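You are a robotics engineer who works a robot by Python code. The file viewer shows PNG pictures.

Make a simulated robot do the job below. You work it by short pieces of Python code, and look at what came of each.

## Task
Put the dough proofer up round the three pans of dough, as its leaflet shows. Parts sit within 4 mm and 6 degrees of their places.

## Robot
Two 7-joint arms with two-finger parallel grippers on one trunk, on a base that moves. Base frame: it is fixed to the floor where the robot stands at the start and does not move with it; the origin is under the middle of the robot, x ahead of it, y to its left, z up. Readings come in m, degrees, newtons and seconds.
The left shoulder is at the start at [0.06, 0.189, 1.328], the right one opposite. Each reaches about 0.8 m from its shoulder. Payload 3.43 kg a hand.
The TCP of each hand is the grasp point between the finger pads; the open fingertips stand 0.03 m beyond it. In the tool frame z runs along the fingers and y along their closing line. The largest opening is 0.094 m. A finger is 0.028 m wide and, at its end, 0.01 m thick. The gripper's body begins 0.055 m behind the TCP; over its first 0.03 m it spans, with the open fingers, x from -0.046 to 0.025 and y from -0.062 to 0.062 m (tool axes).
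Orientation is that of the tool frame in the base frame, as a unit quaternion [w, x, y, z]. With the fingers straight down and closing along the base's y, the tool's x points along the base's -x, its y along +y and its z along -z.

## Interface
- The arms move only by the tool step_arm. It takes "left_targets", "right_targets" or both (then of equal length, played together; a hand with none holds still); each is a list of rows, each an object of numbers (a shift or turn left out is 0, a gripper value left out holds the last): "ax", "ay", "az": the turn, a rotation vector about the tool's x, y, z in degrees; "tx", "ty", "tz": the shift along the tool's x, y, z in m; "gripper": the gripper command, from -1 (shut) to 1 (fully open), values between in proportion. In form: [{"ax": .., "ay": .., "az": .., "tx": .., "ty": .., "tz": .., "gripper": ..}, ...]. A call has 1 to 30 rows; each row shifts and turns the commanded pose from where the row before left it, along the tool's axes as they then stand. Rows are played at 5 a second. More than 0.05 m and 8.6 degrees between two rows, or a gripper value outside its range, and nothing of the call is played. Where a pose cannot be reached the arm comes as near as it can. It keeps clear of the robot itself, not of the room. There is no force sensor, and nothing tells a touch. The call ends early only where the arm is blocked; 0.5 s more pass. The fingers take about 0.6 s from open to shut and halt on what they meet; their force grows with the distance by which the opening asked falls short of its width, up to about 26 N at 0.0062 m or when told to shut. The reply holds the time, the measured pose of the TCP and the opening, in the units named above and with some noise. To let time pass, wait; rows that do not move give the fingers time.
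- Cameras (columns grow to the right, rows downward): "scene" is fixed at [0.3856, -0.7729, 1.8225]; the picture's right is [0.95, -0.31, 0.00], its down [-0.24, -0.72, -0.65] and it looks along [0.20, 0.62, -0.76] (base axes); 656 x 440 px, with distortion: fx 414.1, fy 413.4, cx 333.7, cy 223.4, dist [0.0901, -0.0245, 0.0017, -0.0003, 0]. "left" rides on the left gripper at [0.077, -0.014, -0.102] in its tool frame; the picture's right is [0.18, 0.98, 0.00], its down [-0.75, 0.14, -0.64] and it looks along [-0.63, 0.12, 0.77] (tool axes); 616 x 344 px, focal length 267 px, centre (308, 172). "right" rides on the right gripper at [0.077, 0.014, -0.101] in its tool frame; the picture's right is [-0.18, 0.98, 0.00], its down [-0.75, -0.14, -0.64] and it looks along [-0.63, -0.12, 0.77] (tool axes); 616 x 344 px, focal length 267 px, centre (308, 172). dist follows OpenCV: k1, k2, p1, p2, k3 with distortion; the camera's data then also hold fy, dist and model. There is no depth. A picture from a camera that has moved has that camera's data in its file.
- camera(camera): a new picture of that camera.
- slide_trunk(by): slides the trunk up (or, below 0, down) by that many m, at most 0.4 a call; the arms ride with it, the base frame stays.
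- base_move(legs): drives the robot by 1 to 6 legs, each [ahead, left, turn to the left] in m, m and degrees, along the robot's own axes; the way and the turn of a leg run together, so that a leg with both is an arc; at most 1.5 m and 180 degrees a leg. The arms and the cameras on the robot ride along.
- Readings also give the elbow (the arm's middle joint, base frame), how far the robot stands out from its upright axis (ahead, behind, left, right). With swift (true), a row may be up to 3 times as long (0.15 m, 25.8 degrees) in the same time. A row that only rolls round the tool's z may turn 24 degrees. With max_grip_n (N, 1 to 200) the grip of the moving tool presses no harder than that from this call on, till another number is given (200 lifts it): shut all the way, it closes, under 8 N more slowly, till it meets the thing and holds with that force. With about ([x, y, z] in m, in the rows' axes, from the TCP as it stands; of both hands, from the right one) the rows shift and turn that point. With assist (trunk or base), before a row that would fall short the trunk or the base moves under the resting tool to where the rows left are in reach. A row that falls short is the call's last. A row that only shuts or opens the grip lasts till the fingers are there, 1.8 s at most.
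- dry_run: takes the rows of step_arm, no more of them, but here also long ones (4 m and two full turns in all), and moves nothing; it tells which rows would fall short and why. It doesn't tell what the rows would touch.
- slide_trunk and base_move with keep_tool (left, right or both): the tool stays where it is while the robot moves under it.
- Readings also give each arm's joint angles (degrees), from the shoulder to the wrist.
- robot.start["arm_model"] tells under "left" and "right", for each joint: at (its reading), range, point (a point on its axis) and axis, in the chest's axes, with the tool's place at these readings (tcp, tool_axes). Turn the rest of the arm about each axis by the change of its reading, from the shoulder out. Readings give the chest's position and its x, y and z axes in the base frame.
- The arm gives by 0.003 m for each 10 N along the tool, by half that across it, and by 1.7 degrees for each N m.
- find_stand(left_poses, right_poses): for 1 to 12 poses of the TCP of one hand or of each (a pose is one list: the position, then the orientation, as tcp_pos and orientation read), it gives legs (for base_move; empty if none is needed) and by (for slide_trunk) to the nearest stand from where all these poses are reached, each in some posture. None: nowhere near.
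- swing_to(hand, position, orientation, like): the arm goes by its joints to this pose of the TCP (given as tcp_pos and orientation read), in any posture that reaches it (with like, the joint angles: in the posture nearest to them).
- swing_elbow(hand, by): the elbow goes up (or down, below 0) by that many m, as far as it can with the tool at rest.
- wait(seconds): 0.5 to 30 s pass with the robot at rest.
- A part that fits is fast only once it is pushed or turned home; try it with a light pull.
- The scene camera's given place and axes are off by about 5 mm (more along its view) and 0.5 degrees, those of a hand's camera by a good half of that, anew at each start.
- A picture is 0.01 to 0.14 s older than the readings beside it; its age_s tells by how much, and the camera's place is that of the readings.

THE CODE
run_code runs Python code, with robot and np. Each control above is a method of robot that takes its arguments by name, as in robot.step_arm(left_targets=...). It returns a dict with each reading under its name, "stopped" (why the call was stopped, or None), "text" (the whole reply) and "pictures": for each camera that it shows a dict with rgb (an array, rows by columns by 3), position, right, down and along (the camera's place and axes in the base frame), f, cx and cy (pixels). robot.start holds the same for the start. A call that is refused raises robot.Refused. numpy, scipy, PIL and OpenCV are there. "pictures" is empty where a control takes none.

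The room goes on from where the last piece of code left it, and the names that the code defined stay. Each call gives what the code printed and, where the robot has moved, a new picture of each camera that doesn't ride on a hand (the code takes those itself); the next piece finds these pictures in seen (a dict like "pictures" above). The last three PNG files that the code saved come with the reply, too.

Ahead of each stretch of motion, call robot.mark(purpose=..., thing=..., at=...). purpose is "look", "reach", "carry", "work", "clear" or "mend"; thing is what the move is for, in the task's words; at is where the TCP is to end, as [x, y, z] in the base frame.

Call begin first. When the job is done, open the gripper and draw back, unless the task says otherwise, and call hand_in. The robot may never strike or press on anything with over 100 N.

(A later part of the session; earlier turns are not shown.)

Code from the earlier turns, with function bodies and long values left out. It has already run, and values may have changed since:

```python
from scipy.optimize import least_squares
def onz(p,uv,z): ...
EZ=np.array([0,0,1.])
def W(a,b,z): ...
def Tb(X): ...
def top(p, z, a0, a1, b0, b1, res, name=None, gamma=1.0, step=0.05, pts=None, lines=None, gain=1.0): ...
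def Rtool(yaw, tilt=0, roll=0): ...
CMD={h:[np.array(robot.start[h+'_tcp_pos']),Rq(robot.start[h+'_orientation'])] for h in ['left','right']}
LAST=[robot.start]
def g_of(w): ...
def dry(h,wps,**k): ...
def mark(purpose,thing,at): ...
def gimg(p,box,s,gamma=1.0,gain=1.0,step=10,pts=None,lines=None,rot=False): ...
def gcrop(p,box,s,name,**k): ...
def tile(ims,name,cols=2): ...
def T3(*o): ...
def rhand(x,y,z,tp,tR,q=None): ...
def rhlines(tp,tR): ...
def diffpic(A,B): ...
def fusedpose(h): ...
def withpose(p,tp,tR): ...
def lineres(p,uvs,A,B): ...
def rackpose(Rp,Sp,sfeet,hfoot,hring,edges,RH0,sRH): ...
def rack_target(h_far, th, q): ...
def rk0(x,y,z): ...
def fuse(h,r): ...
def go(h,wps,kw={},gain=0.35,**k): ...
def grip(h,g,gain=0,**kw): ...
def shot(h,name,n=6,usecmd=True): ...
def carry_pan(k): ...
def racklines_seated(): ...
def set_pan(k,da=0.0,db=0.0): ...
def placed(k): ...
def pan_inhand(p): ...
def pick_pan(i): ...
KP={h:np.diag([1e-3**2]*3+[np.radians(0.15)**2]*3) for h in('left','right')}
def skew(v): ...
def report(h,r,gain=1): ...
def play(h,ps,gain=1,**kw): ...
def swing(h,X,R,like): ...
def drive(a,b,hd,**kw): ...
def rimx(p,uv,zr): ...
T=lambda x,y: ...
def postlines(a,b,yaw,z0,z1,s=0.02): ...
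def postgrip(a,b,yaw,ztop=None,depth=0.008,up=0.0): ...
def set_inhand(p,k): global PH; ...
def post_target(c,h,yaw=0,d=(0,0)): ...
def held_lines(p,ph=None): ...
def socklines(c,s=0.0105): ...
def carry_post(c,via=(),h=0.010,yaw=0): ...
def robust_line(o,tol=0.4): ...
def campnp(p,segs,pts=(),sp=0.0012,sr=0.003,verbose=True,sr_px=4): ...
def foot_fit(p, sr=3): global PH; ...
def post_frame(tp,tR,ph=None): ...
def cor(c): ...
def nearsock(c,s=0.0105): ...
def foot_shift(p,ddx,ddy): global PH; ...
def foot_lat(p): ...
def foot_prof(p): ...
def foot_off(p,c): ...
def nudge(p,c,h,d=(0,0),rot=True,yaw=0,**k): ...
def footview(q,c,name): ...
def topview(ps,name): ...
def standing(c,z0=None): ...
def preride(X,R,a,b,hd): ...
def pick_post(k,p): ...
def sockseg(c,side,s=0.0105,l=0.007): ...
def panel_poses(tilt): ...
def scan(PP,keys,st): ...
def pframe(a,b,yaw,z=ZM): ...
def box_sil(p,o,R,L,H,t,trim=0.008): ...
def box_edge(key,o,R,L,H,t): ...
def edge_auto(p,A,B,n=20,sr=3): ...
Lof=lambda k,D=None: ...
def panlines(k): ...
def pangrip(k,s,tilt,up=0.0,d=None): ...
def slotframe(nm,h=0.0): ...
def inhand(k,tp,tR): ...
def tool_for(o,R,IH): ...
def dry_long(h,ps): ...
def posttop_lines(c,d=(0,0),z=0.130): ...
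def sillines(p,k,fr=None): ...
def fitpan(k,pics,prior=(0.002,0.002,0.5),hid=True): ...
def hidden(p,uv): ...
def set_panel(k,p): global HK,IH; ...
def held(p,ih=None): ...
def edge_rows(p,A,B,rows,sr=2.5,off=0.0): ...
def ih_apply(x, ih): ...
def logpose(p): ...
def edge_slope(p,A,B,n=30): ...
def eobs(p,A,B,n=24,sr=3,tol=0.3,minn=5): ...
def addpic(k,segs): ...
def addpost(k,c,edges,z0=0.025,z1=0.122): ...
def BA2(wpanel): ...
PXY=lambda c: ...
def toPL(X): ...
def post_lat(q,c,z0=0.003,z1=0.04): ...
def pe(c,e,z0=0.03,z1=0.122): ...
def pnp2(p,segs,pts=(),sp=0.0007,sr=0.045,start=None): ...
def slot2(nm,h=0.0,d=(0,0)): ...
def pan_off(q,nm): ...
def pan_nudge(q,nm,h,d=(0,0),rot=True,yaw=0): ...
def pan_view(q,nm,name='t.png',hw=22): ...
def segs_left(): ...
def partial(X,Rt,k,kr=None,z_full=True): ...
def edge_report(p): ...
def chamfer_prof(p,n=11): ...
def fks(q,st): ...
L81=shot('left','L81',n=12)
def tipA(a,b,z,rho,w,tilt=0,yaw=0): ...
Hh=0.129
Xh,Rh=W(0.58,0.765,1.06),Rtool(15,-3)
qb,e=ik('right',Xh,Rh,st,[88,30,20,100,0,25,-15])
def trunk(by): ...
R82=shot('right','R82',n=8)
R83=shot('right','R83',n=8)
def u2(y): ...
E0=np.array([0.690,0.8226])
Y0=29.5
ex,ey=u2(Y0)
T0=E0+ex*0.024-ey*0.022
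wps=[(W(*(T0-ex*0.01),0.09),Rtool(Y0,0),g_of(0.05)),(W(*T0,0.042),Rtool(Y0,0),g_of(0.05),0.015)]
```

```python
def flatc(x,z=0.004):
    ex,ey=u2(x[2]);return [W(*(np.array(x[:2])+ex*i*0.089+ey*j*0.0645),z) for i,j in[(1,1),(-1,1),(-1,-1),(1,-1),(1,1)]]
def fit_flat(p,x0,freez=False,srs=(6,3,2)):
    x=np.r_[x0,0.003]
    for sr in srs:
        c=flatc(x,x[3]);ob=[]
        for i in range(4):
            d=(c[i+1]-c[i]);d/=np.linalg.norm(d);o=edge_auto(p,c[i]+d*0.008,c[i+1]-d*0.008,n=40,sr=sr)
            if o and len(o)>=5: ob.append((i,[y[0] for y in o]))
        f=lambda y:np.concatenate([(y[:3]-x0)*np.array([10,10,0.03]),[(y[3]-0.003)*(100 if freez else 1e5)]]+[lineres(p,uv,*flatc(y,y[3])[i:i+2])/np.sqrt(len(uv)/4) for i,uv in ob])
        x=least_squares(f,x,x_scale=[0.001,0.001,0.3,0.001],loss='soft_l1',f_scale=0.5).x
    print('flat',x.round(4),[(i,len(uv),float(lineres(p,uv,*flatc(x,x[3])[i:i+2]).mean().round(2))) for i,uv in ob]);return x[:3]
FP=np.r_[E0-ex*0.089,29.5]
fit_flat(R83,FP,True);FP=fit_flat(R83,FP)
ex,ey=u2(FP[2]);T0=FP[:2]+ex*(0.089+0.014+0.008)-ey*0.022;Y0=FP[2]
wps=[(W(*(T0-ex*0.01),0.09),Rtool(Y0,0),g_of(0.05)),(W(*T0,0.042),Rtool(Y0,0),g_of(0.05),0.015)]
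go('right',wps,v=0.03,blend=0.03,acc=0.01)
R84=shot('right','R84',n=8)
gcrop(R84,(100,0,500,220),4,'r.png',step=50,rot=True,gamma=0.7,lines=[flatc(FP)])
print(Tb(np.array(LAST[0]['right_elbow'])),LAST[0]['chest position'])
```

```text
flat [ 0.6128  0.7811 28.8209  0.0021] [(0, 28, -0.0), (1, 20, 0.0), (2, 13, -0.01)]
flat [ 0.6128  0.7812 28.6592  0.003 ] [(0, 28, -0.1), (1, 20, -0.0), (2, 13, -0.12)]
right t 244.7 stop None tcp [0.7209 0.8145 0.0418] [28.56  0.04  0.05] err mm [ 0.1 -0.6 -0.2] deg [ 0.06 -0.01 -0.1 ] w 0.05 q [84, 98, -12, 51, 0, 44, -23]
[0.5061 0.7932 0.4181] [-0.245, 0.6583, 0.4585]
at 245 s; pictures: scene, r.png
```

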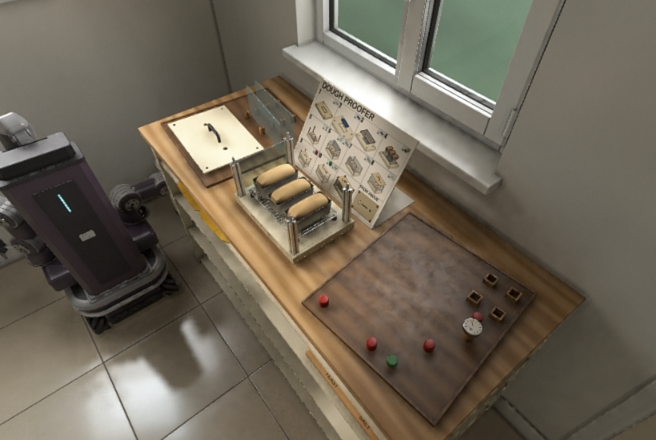

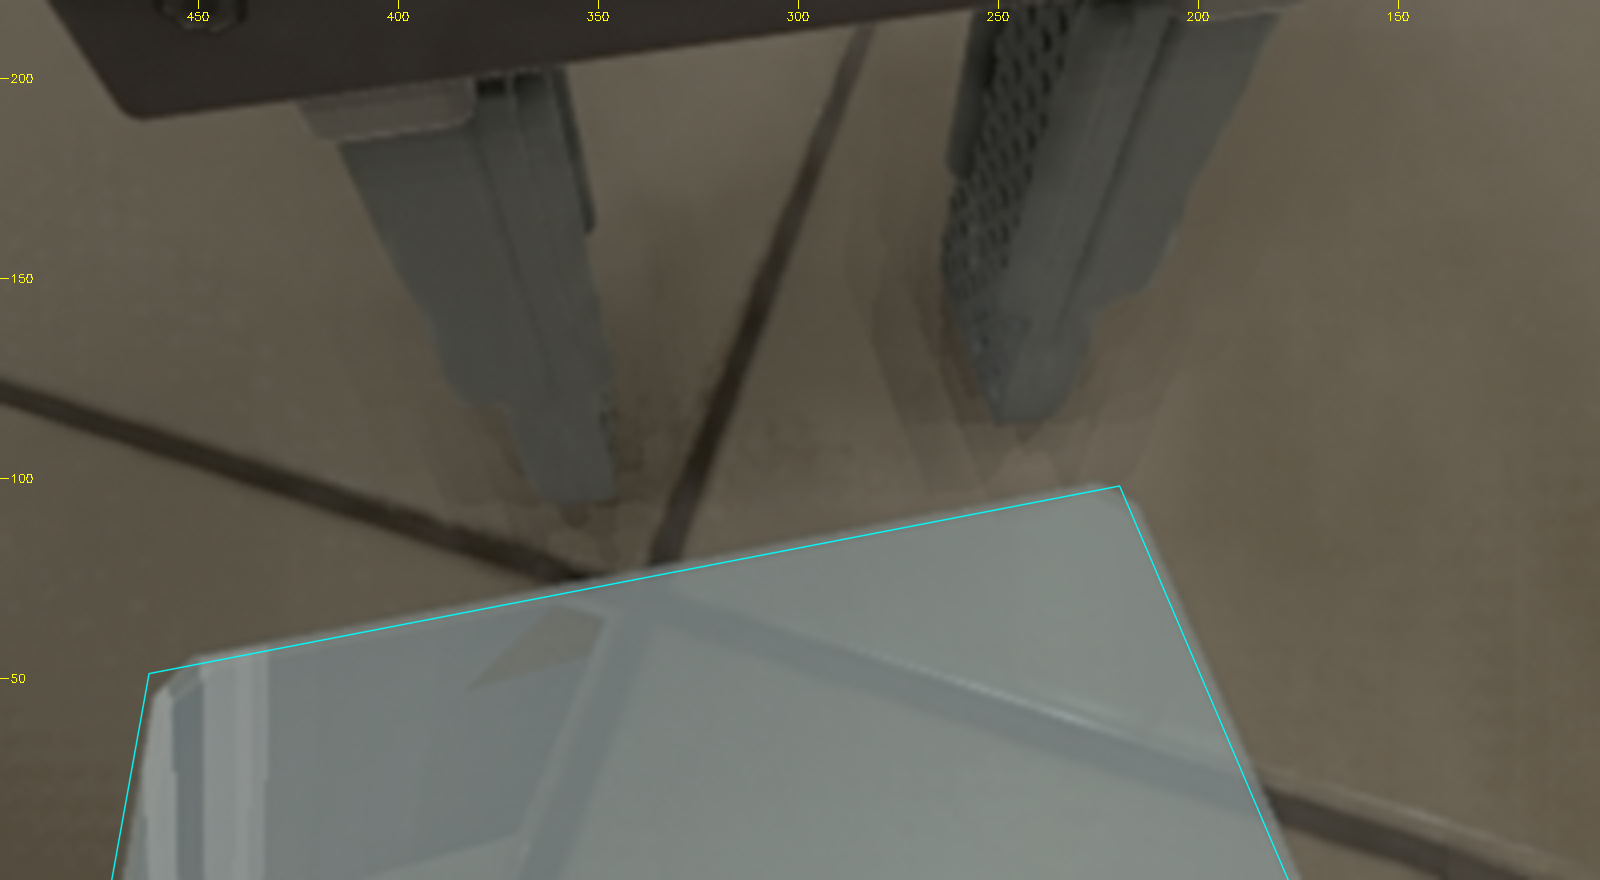

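```python
R84['open']=False
_h2=hidden
def hidden(p,uv):
    if p.get('mask') is not None: return p['mask'](uv)
    return _h2(p,uv)
R84['mask']=lambda uv:uv[1]>100
fit_flat(R84,FP,True);FP=fit_flat(R84,FP)
def dragpose(s,FP,Rr=0.41,gap=0.0,off=-0.022,z=0.029):
    y0=np.radians(FP[2]);sa=min(s,Rr*y0);y=y0-sa/Rr
    c=FP[:2]-Rr*np.array([np.sin(y0)-np.sin(y),np.cos(y)-np.cos(y0)])-np.array([s-sa,0])
    ex,ey=u2(np.degrees(y));return W(*(c+ex*(0.103+gap)+ey*off),z),Rtool(np.degrees(y),0),np.r_[c,np.degrees(y)]
FP0=FP.copy()
X0,R0_,_=dragpose(0,FP0,gap=0.007)
wps=[(X0,R0_,None,0.004)]+[dragpose(s,FP0)[:2] for s in np.linspace(0,0.08,5)]
dry('right',wps+[dragpose(s,FP0)[:2] for s in np.linspace(0.1,0.245,6)],v=0.02,blend=0.001)
go('right',wps,v=0.011,acc=0.004,blend=[0.001]+[0.008]*5,gain=0)
R85=shot('right','R85',n=8);R85['mask']=lambda uv:uv[1]>92
print(dragpose(0.08,FP0)[2]);FP=fit_flat(R85,dragpose(0.08,FP0)[2])
gcrop(R85,(100,0,500,220),4,'r.png',step=50,rot=True,gamma=0.7,lines=[flatc(FP)])
```

```text
flat [ 0.6149  0.7802 28.7159  0.003 ] [(2, 10, -0.0), (3, 40, -0.0)]
flat [ 0.6149  0.7802 28.7183  0.003 ] [(2, 10, -0.0), (3, 40, -0.0)]
18 rows; every row is in reach
right t 247.8 stop None tcp [0.6461 0.7592 0.0304] [17.68  0.19 -0.05] err mm [-0.2  0.3  1.4] deg [ 0.01 -0.2   0.14] w 0.0498 q [90, 83, -3, 78, 0, 22, -18]
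[ 0.5415  0.7488 17.5387]
flat [ 0.5415  0.7488 17.4617  0.003 ] [(3, 13, 0.0)]
at 248 s; pictures: scene, r.png
```

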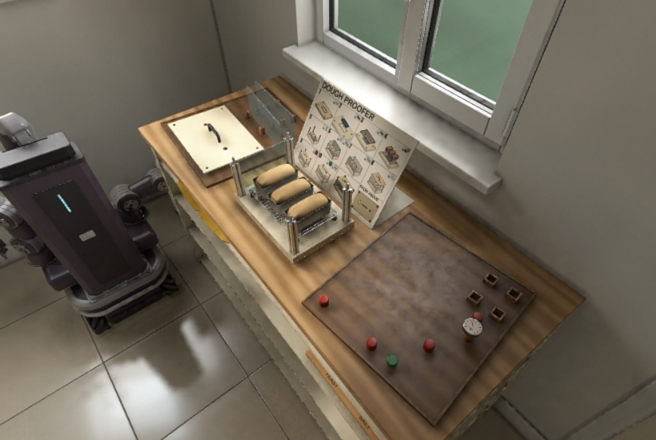

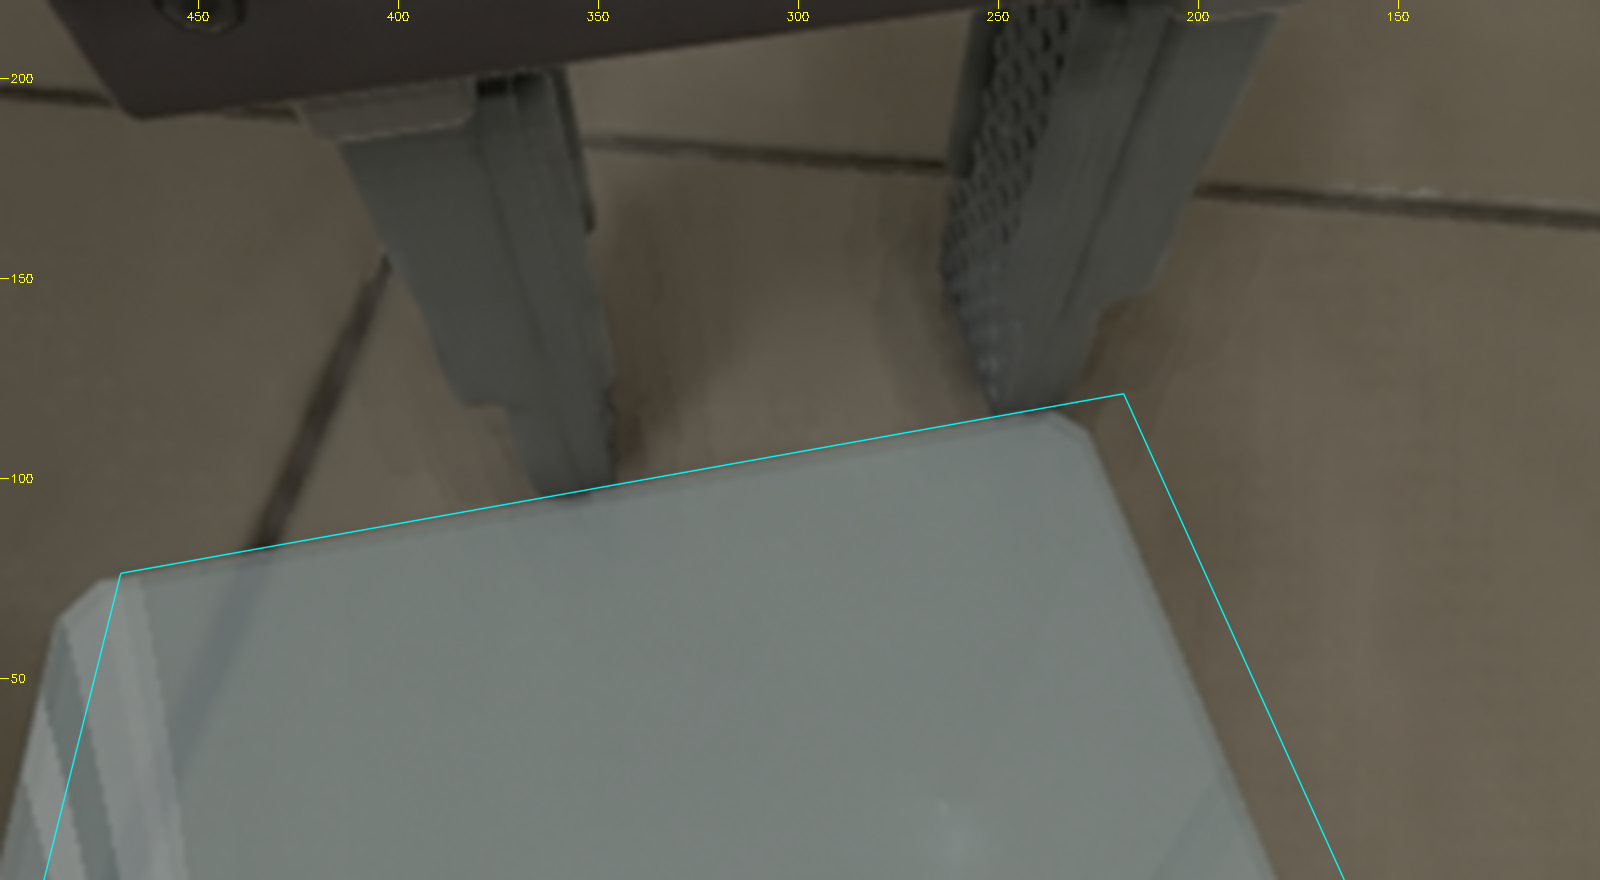

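```python
FP=fit_flat(R85,FP+np.r_[u2(FP[2])[1]*0.006,0],srs=(8,3,2))
FP1=FP.copy();Rr=0.38
send=Rr*np.radians(FP1[2])+(FP1[0]-Rr*np.sin(np.radians(FP1[2]))-0.372)
print(send,dragpose(send,FP1,Rr,off=0))
wps=[dragpose(0,FP1,Rr,gap=0.003,off=-0.024,z=0.0305)[:2],dragpose(0,FP1,Rr,gap=0.003,off=0,z=0.0305)[:2]]+[dragpose(s,FP1,Rr,off=0,z=0.0293)[:2] for s in np.linspace(0.002,send,9)]
dry('right',wps,v=0.012,acc=0.004,blend=[0.001,0.001]+[0.008]*8)
go('right',wps,v=0.012,acc=0.004,blend=[0.001,0.001]+[0.008]*8,gain=0)
R86=shot('right','R86',n=8);R86['mask']=lambda uv:uv[1]>88+(360-uv[0])*0.18 and 215<uv[0]<385
FP=fit_flat(R86,dragpose(send,FP1,Rr)[2],srs=(12,4,2))
gcrop(R86,(0,0,616,220),3,'r.png',step=50,rot=True,gamma=0.7,lines=[flatc(FP)])
```

```text
flat [ 0.5403  0.7545 18.3251  0.003 ] [(0, 5, 0.33), (2, 9, 0.36), (3, 15, -0.01)]
0.17036951302306821 (array([0.1844, 0.8557, 0.029 ]), array([[-0.9354, -0.3535,  0.    ],
       [-0.3535,  0.9354,  0.    ],
       [ 0.    ,  0.    , -1.    ]]), array([0.372 , 0.7352, 0.    ]))
20 rows; every row is in reach
right t 252.2 stop None tcp [0.4754 0.7354 0.03  ] [ 0.2  -0.01 -0.04] err mm [0.4 0.1 0.7] deg [-0.04  0.01  0.2 ] w 0.0502 q [94, 72, 8, 114, 0, -14, -5]
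flat [0.3722 0.7352 0.1287 0.003 ] [(3, 6, 0.0)]
at 252 s; pictures: scene, r.png
```

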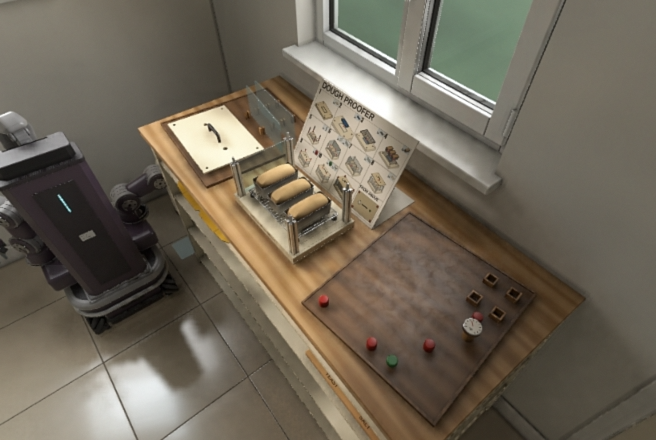

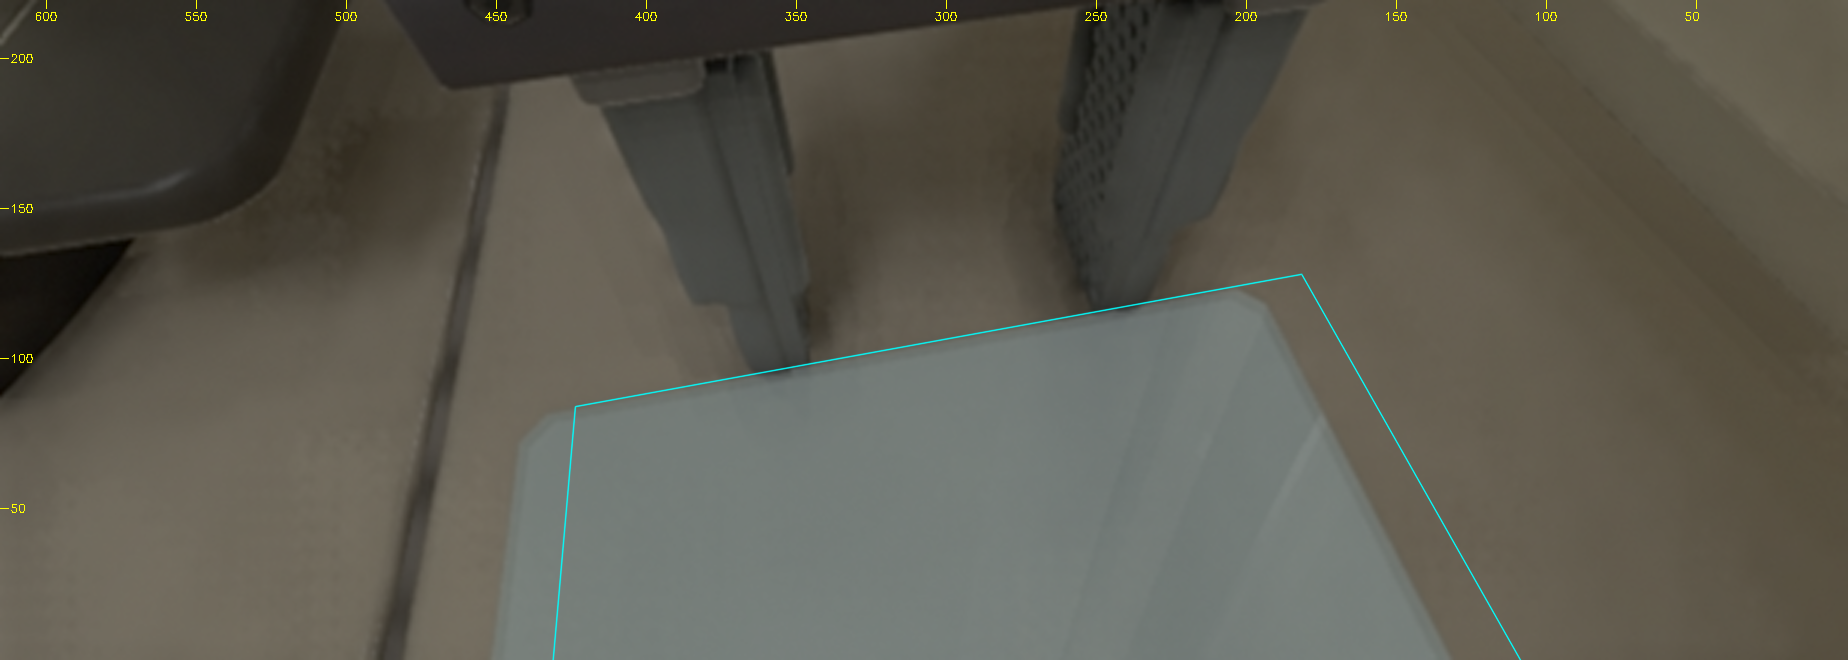

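```python
p0=CMD['right'][0].copy()
go('right',[(p0+W(0.004,0,0.015),None,None,0.01),(W(0.50,0.755,0.14),Rtool(0,0),g_of(0.055))],v=0.03,blend=0.008,acc=0.01)
drive(-0.16,0.70,90)
R87=shot('right','R87',n=12);R87['mask']=lambda uv:(uv[1]>88 and 215<uv[0]<400) or uv[1]>180
FP=fit_flat(R87,np.array([0.372,0.744,0]),srs=(8,3,2))
gcrop(R87,(0,0,616,220),3,'r.png',step=20,rot=True,gamma=0.7,lines=[flatc(FP)])
top(R87,0.0,0.25,0.5,0.56,0.84,0.00025,'t.png',gamma=0.7,step=0.02)
```

```text
right t 254.2 stop None tcp [0.4999 0.7542 0.141 ] [ 0.2   0.13 -0.  ] err mm [-0.1 -0.8  1. ] deg [-0.   -0.13  0.2 ] w 0.0549 q [91, 53, 4, 124, 0, -1, -1]
drive stop None False stand [-0.156  0.702 89.8  ] chest [-0.1575  0.7036  0.4633] turn [0.19 0.19]
left t 255.6 stop None tcp [-0.5179  0.9736  0.2651] [109.61  10.08  -0.05] err mm [-0.3  0.2 -0.7] deg [ 0.09 -0.02 -0.07] w 0.0198 q [43, -6, 49, 118, 24, 10, -46]
right t 255.6 stop None tcp [0.3385 0.7579 0.1399] [0.45 0.15 0.05] err mm [ 0.1 -0.5 -0.7] deg [ 0.05 -0.15  0.25] w 0.0549 q [91, 53, 4, 124, 0, -1, -1]
flat [ 0.372   0.744  -0.1669  0.003 ] [(0, 17, -0.25), (2, 14, -0.29)]
at 256 s; pictures: scene, r.png, t.png
```

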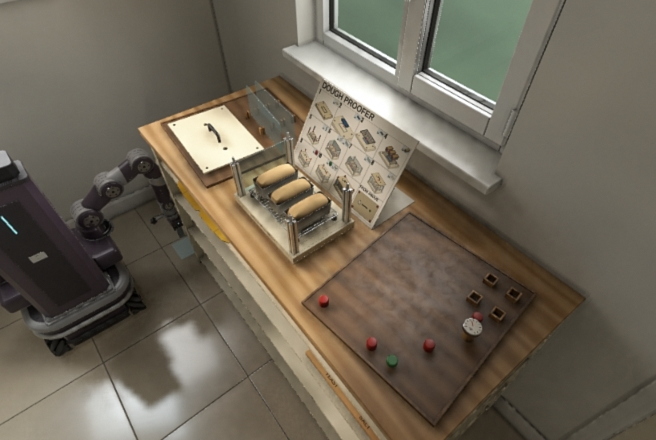

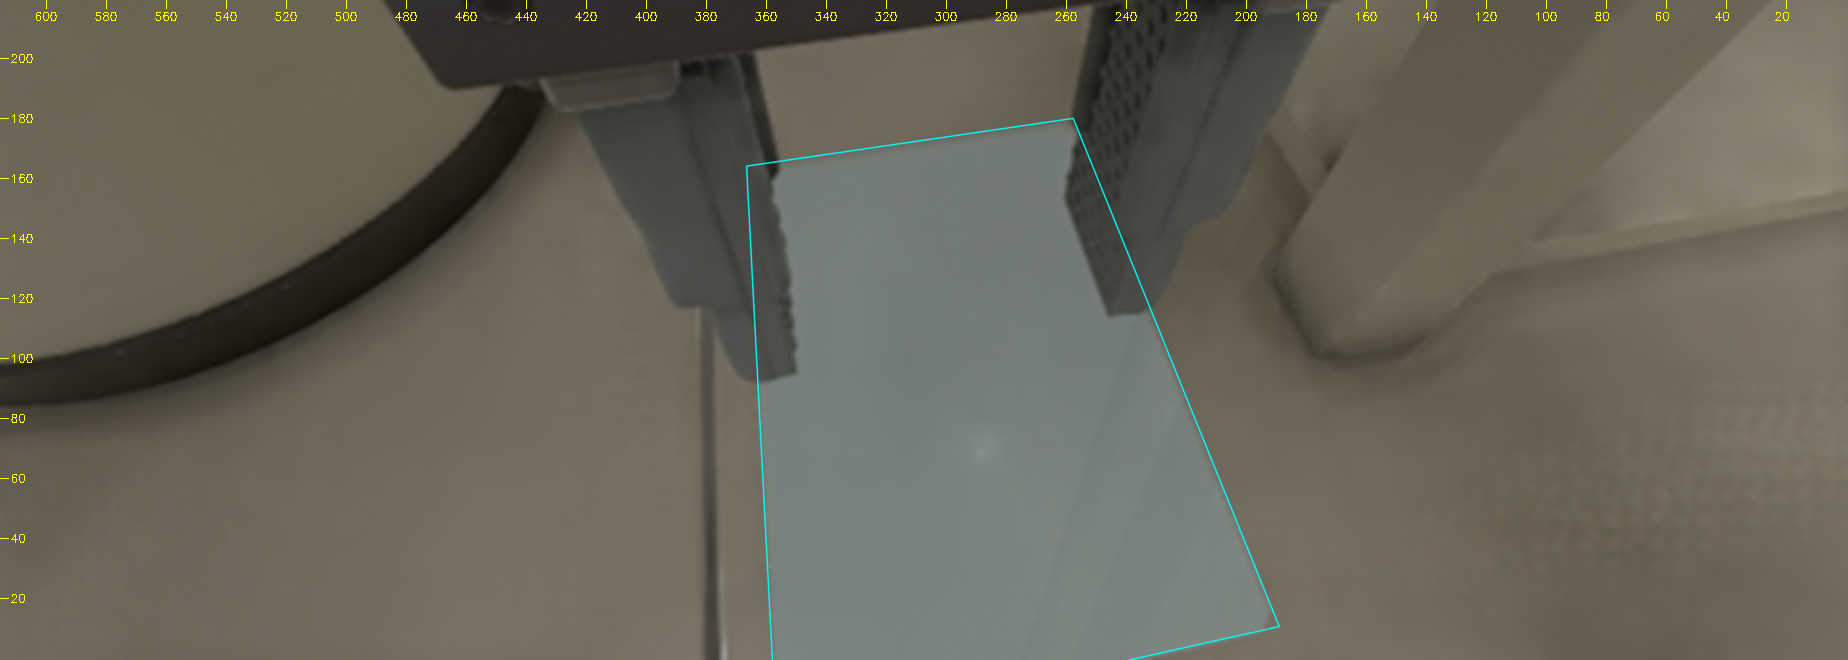

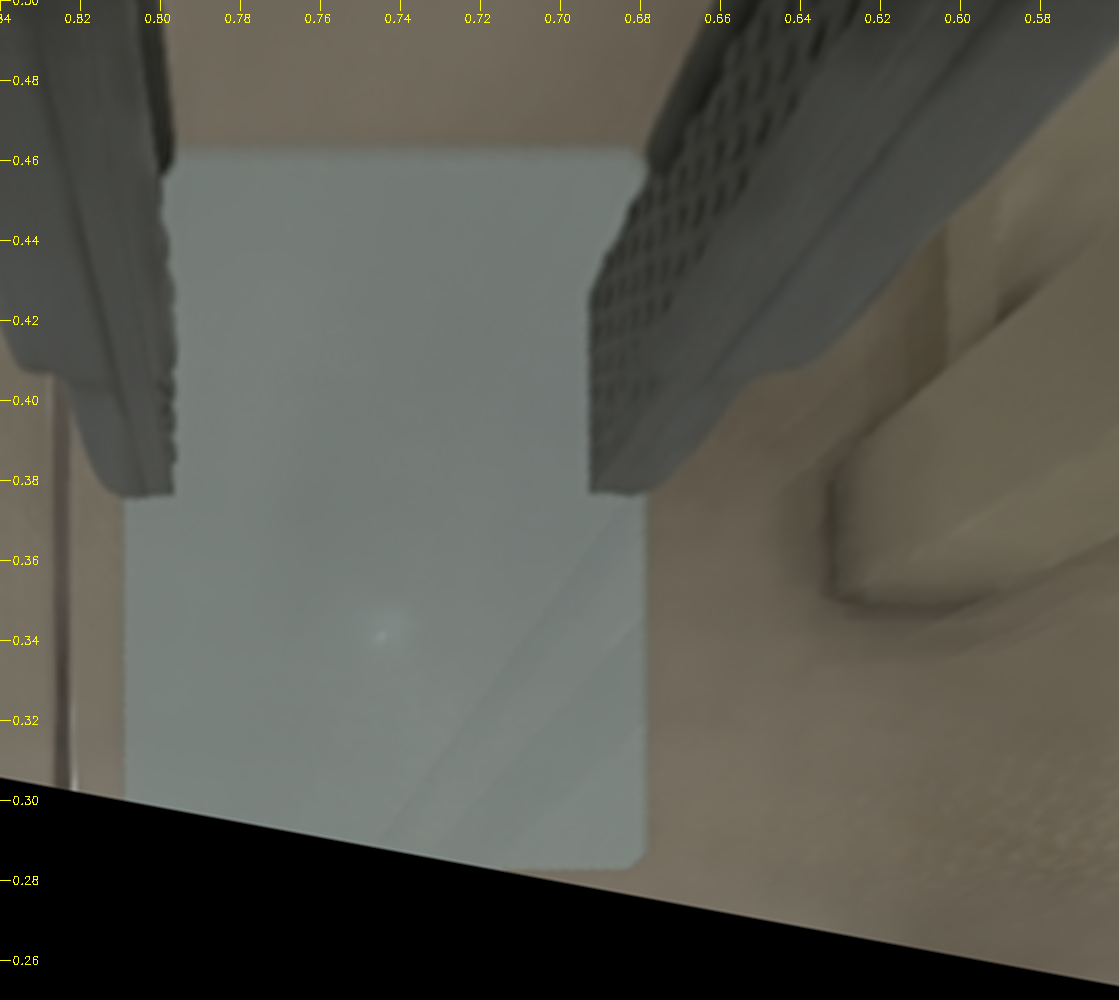

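```python
AL=0.369;WO=0.055
wps=[(*tipA(AL,0.805,0.05,0.5,WO),None),(*tipA(AL,0.818,0.02,4.7,WO),None,0.008),(*tipA(AL,0.818,0.008,4.7,WO),None,0.006)]
dry('right',wps,v=0.02,acc=0.006,blend=0.008)
go('right',wps,v=0.02,acc=0.006,blend=0.008)
R88=shot('right','R88',n=10)
def tip_now(p,w=None): return Tb(p['tp']+p['tR']@np.array([0,(w or WO)/2,0.030]))
print(tip_now(R88))
gcrop(R88,(60,0,460,200),4,'r.png',step=20,rot=True,gamma=0.7,lines=[flatc(FP)])
```

```text
12 rows; every row is in reach
right t 258.5 stop None tcp [0.3692 0.7923 0.0391] [ 0.3   0.19 -4.78] err mm [ 0.2 -0.8 -1. ] deg [-0.08 -0.19  0.3 ] w 0.0549 q [82, 82, -12, 113, 66, -5, -58]
[0.3691 0.8174 0.0073]
at 258 s; pictures: scene, r.png
```

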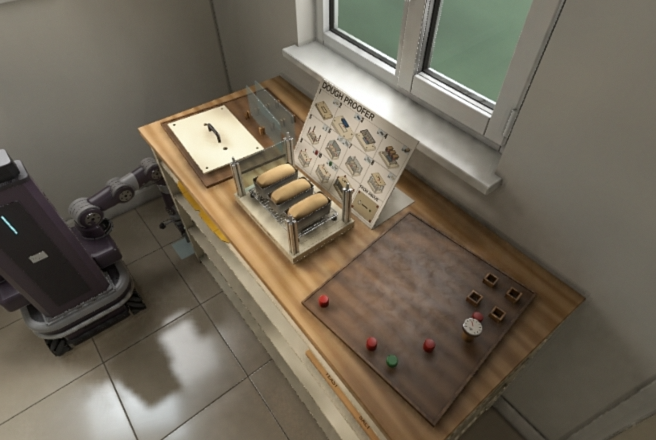

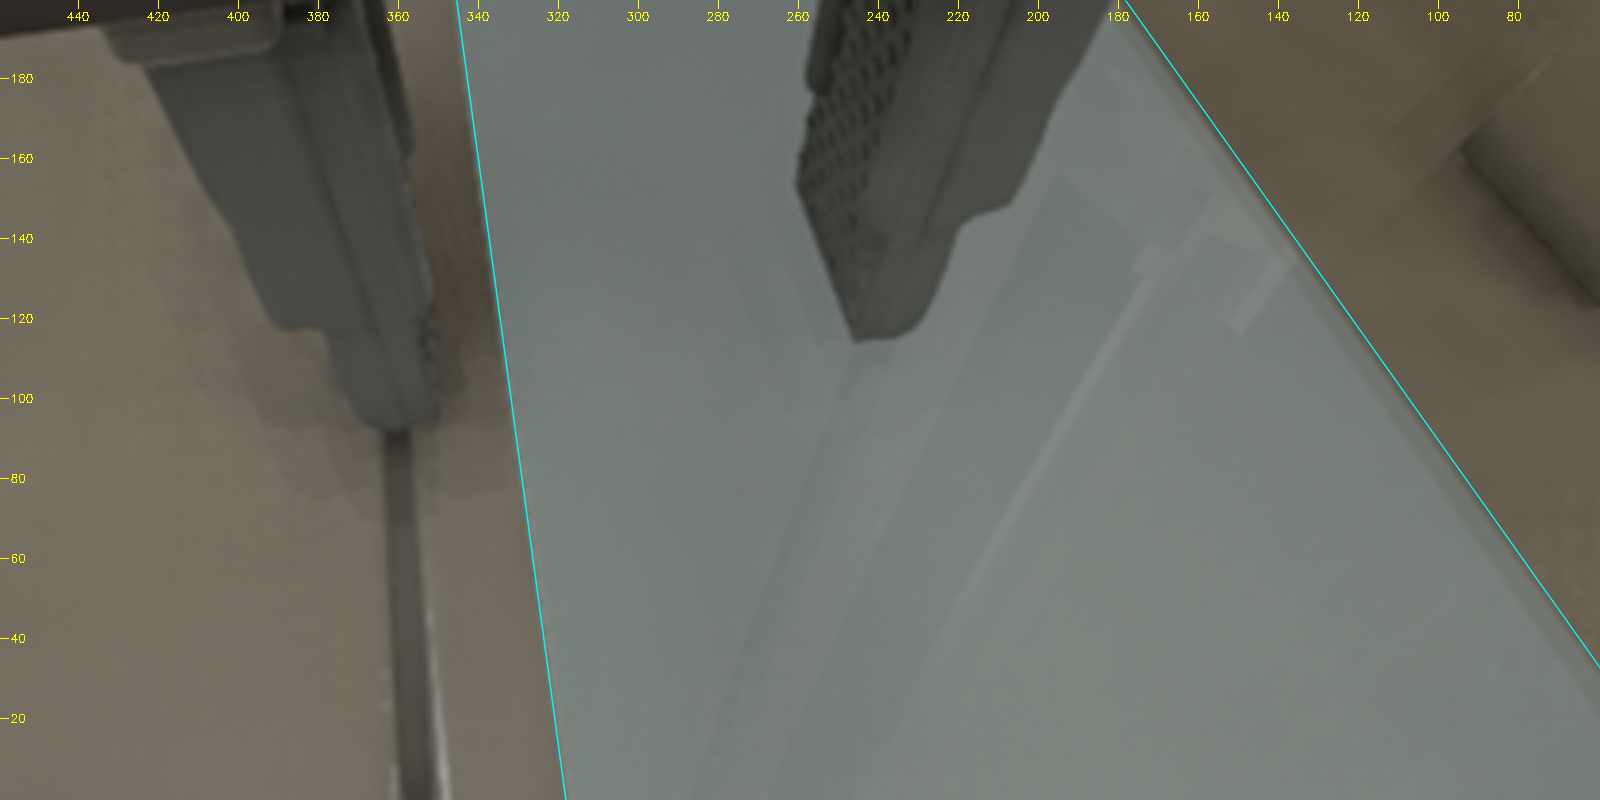

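```python
wps=[(*tipA(AL,0.8165,-0.0004,4.7,WO),None,0.003),(*tipA(AL,0.7605,-0.0004,4.7,WO),None)]
go('right',wps,v=0.007,acc=0.003,blend=0.002,gain=0)
R89=shot('right','R89',n=10,usecmd=False);print(tip_now(R89))
R89['mask']=lambda uv:(uv[1]>88 and 205<uv[0]<400) or uv[1]>180
FP=fit_flat(R89,np.array([0.372,0.696,0]),srs=(8,3,2))
gcrop(R89,(60,0,460,200),4,'r.png',step=20,rot=True,gamma=0.7,lines=[flatc(FP),[W(0.35,0.631,0),W(0.385,0.631,0)]])
```

```text
right t 261.1 stop None tcp [0.3702 0.7362 0.0326] [ 0.19  0.29 -4.35] err mm [1.2 0.7 0.9] deg [ 0.35 -0.29  0.19] w 0.0551 q [92, 82, -10, 111, 51, -6, -53]
[0.3707 0.7621 0.0001]
flat [0.372  0.6983 0.4292 0.003 ] [(0, 8, -0.44), (2, 25, -0.67)]
at 261 s; pictures: scene, r.png
```

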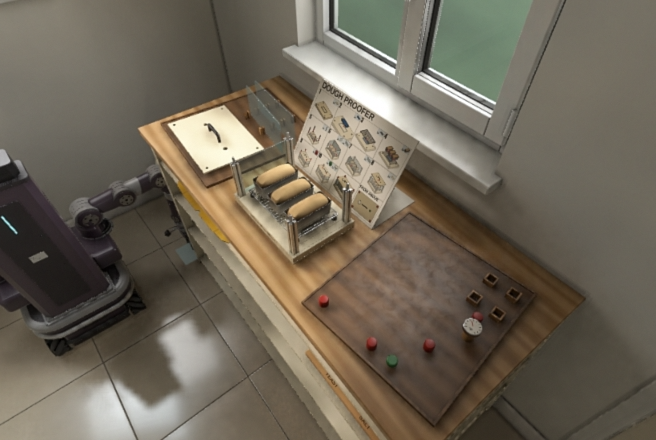

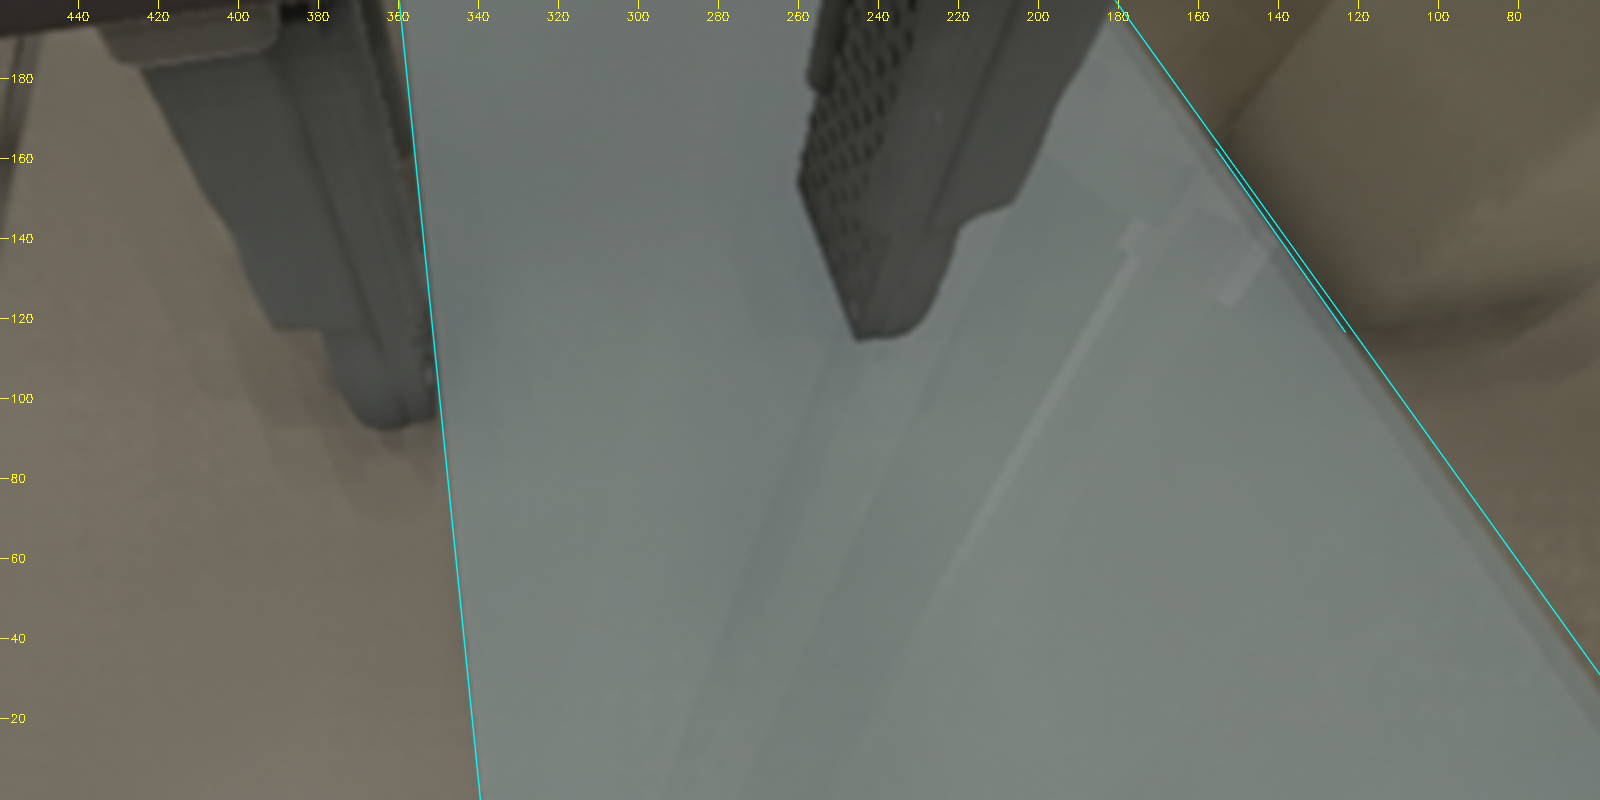

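```python
go('right',[(*tipA(AL,0.757,-0.0004,4.7,WO),None)],v=0.0015,acc=0.001,gain=0)
R90=shot('right','R90',n=10,usecmd=False);print(tip_now(R90),LAST[0]['right_width'])
R90['mask']=R89['mask']
FP=fit_flat(R90,FP-np.array([0,0.002,0]),srs=(5,3,2))
tile([gimg(p,(95,95,175,175),9,step=10,rot=True,gamma=0.6,gain=1.3) for p in(R89,R90)]+[gimg(p,(320,70,400,150),9,step=10,rot=True,gamma=0.7,gain=1.3) for p in(R89,R90)],'t.png',cols=2)
```

```text
right t 262.0 stop None tcp [0.3703 0.7338 0.0325] [ 0.36  0.11 -4.11] err mm [1.3 1.7 0.8] deg [ 0.59 -0.11  0.36] w 0.0562 q [92, 82, -9, 111, 50, -5, -53]
[0.3702 0.7588 0.0004] 0.0562
flat [0.372  0.6953 0.3002 0.003 ] [(0, 9, -0.07), (2, 25, -0.11)]
at 262 s; pictures: scene, t.png
```

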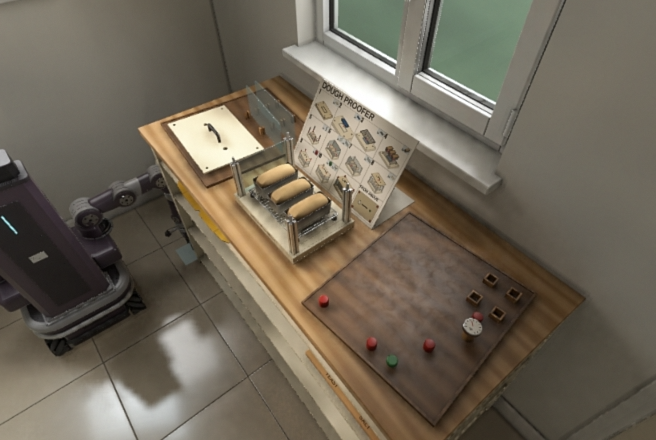

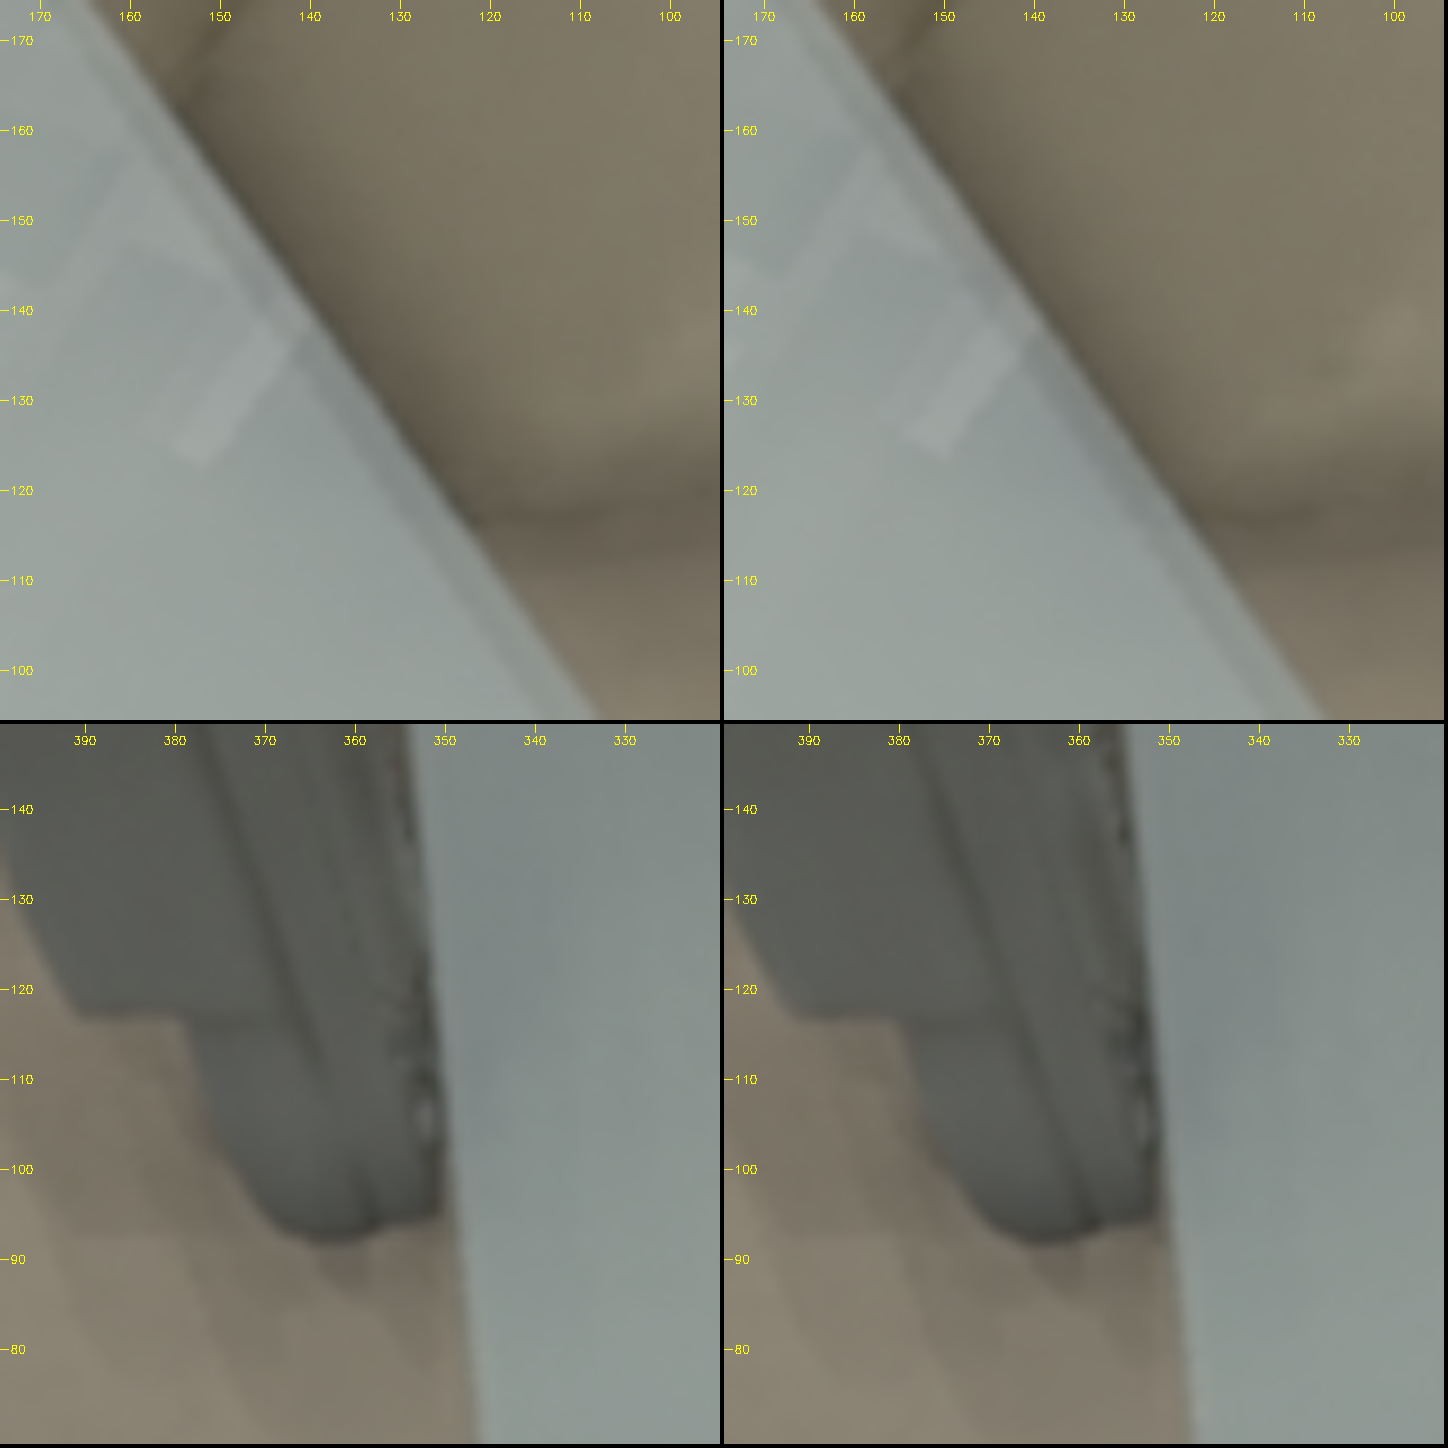

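```python
b0=0.631
def arc(th,rho,dl,d=0.0005):
    t=np.radians(th);return tipA(AL,b0+0.004*np.sin(t)+(Hh-dl)*np.cos(t)-d*np.sin(t),(Hh-dl)*np.sin(t)+d*np.cos(t),rho,WO)
def tilted_lines(th,a=0.372):
    t=np.radians(th);out=[]
    for d in(0,0.004):
        P=lambda s,r:W(a+s,b0+0.004*np.sin(t)+r*np.cos(t)-d*np.sin(t),r*np.sin(t)+d*np.cos(t));out.append([P(-0.089,0),P(0.089,0),P(0.089,Hh),P(-0.089,Hh),P(-0.089,0)])
    return out
wps=[(*arc(th,4.7+th*0.15,0.0032),None) for th in(2,5,8,11,14)]
go('right',wps,v=0.004,acc=0.002,blend=0.003,gain=0)
R91=shot('right','R91',n=10,usecmd=False);print(tip_now(R91),LAST[0]['right_width'])
gcrop(R91,(60,0,460,200),4,'r.png',step=20,rot=True,gamma=0.7,lines=tilted_lines(14)[1:])
gcrop(R91,(320,70,400,150),10,'t.png',step=10,rot=True,gamma=0.7,gain=1.3)
```

```text
right t 264.3 stop None tcp [0.3702 0.7316 0.0642] [ 0.27  0.34 -6.01] err mm [1.2 1.5 0.2] deg [ 0.79 -0.34  0.27] w 0.0562 q [91, 77, -11, 116, 65, -7, -67]
[0.3702 0.7566 0.0308] 0.0562
at 264 s; pictures: scene, r.png, t.png
```

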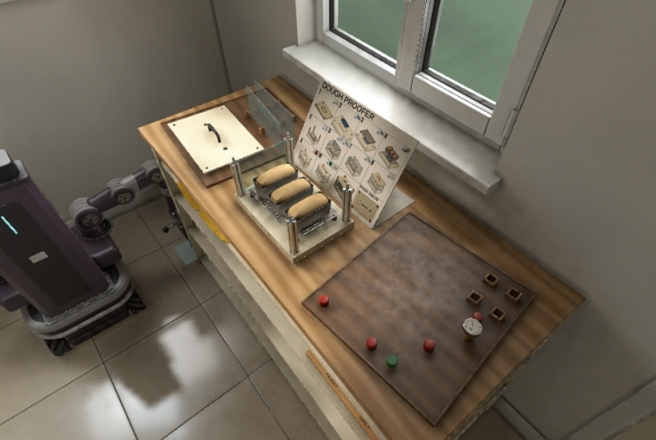

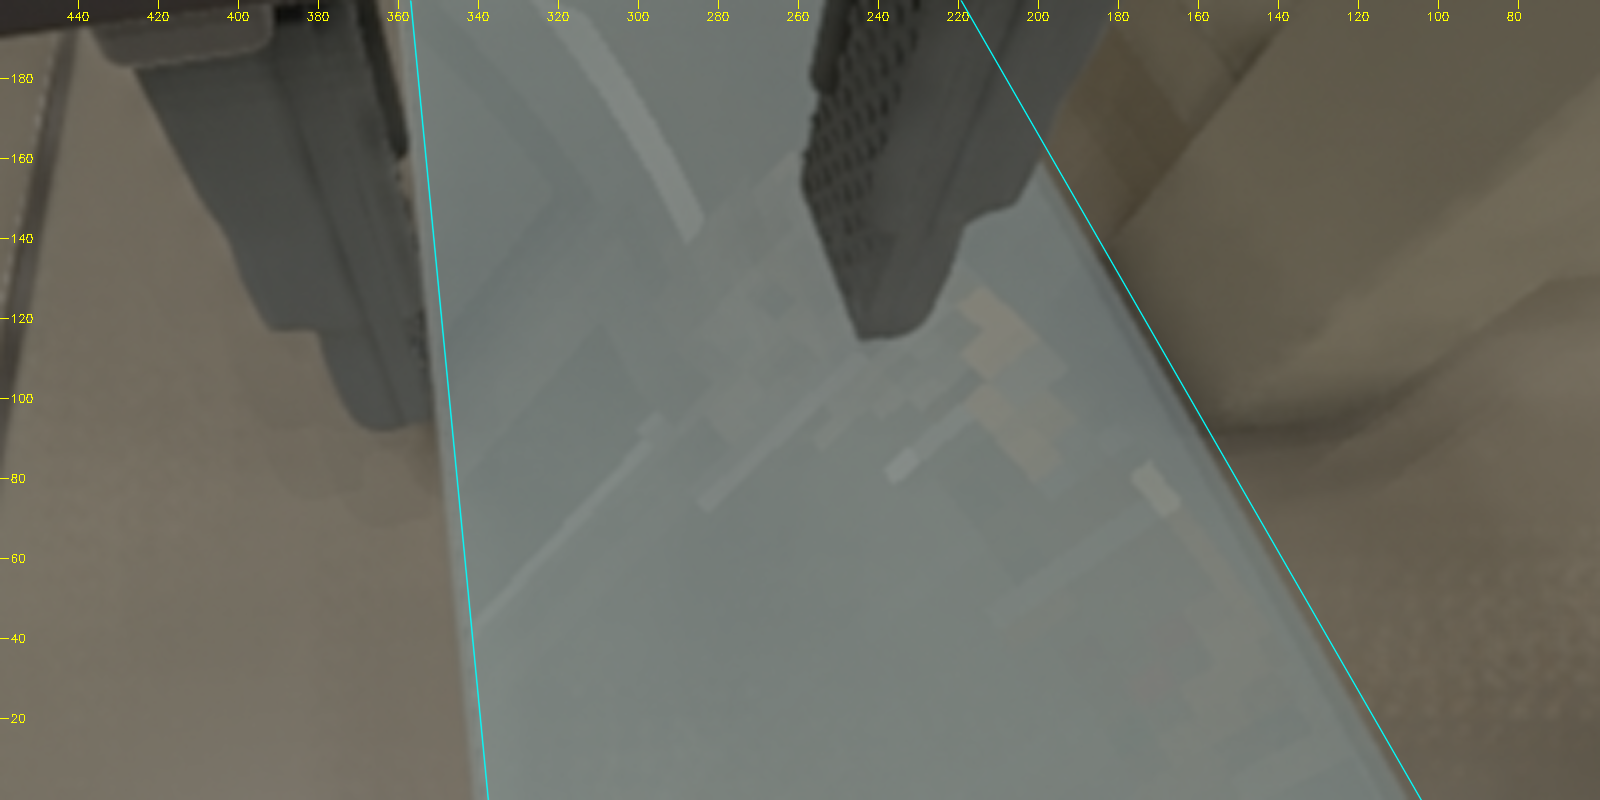

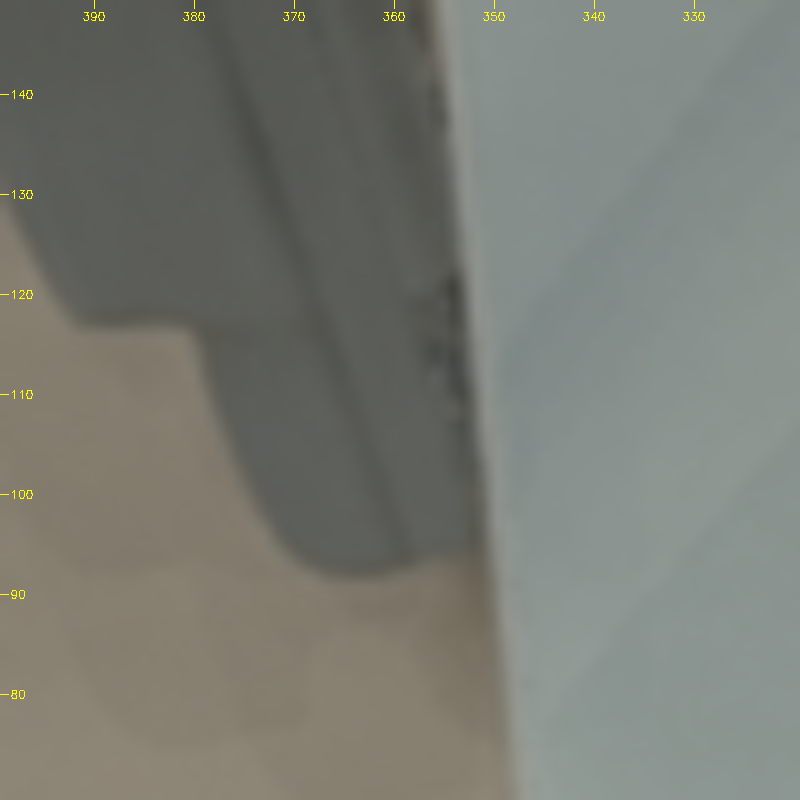

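```python
ths=np.linspace(18,45,8)
wps=[(*arc(th,np.interp(th,[14,45],[6.8,26]),np.interp(th,[14,45],[0.0033,0.0040])),None) for th in ths]
dry('right',wps+[(*arc(th,r_,0.005),None) for th,r_ in[(52,36),(58,46),(62,54),(64,62)]],v=0.012)
go('right',wps,v=0.006,w=2.5,acc=0.002,blend=0.004,gain=0)
R92=shot('right','R92',n=10,usecmd=False);print(tip_now(R92),LAST[0]['right_width'],Tb(np.array(LAST[0]['right_elbow'])))
gcrop(R92,(60,0,500,200),3.6,'r.png',step=20,rot=True,gamma=0.7,lines=tilted_lines(45)[:1])
gcrop(R92,(320,70,400,150),10,'t.png',step=10,rot=True,gamma=0.7,gain=1.3)
```

```text
11 rows; every row is in reach
right t 267.2 stop None tcp [0.37   0.7123 0.13  ] [  0.12   0.3  -25.42] err mm [1.  2.  2.2] deg [ 0.58 -0.3   0.13] w 0.0556 q [83, 69, -12, 122, 97, -26, -91]
[0.3709 0.7247 0.09  ] 0.0556 [0.3287 0.7944 0.585 ]
at 267 s; pictures: scene, r.png, t.png
```

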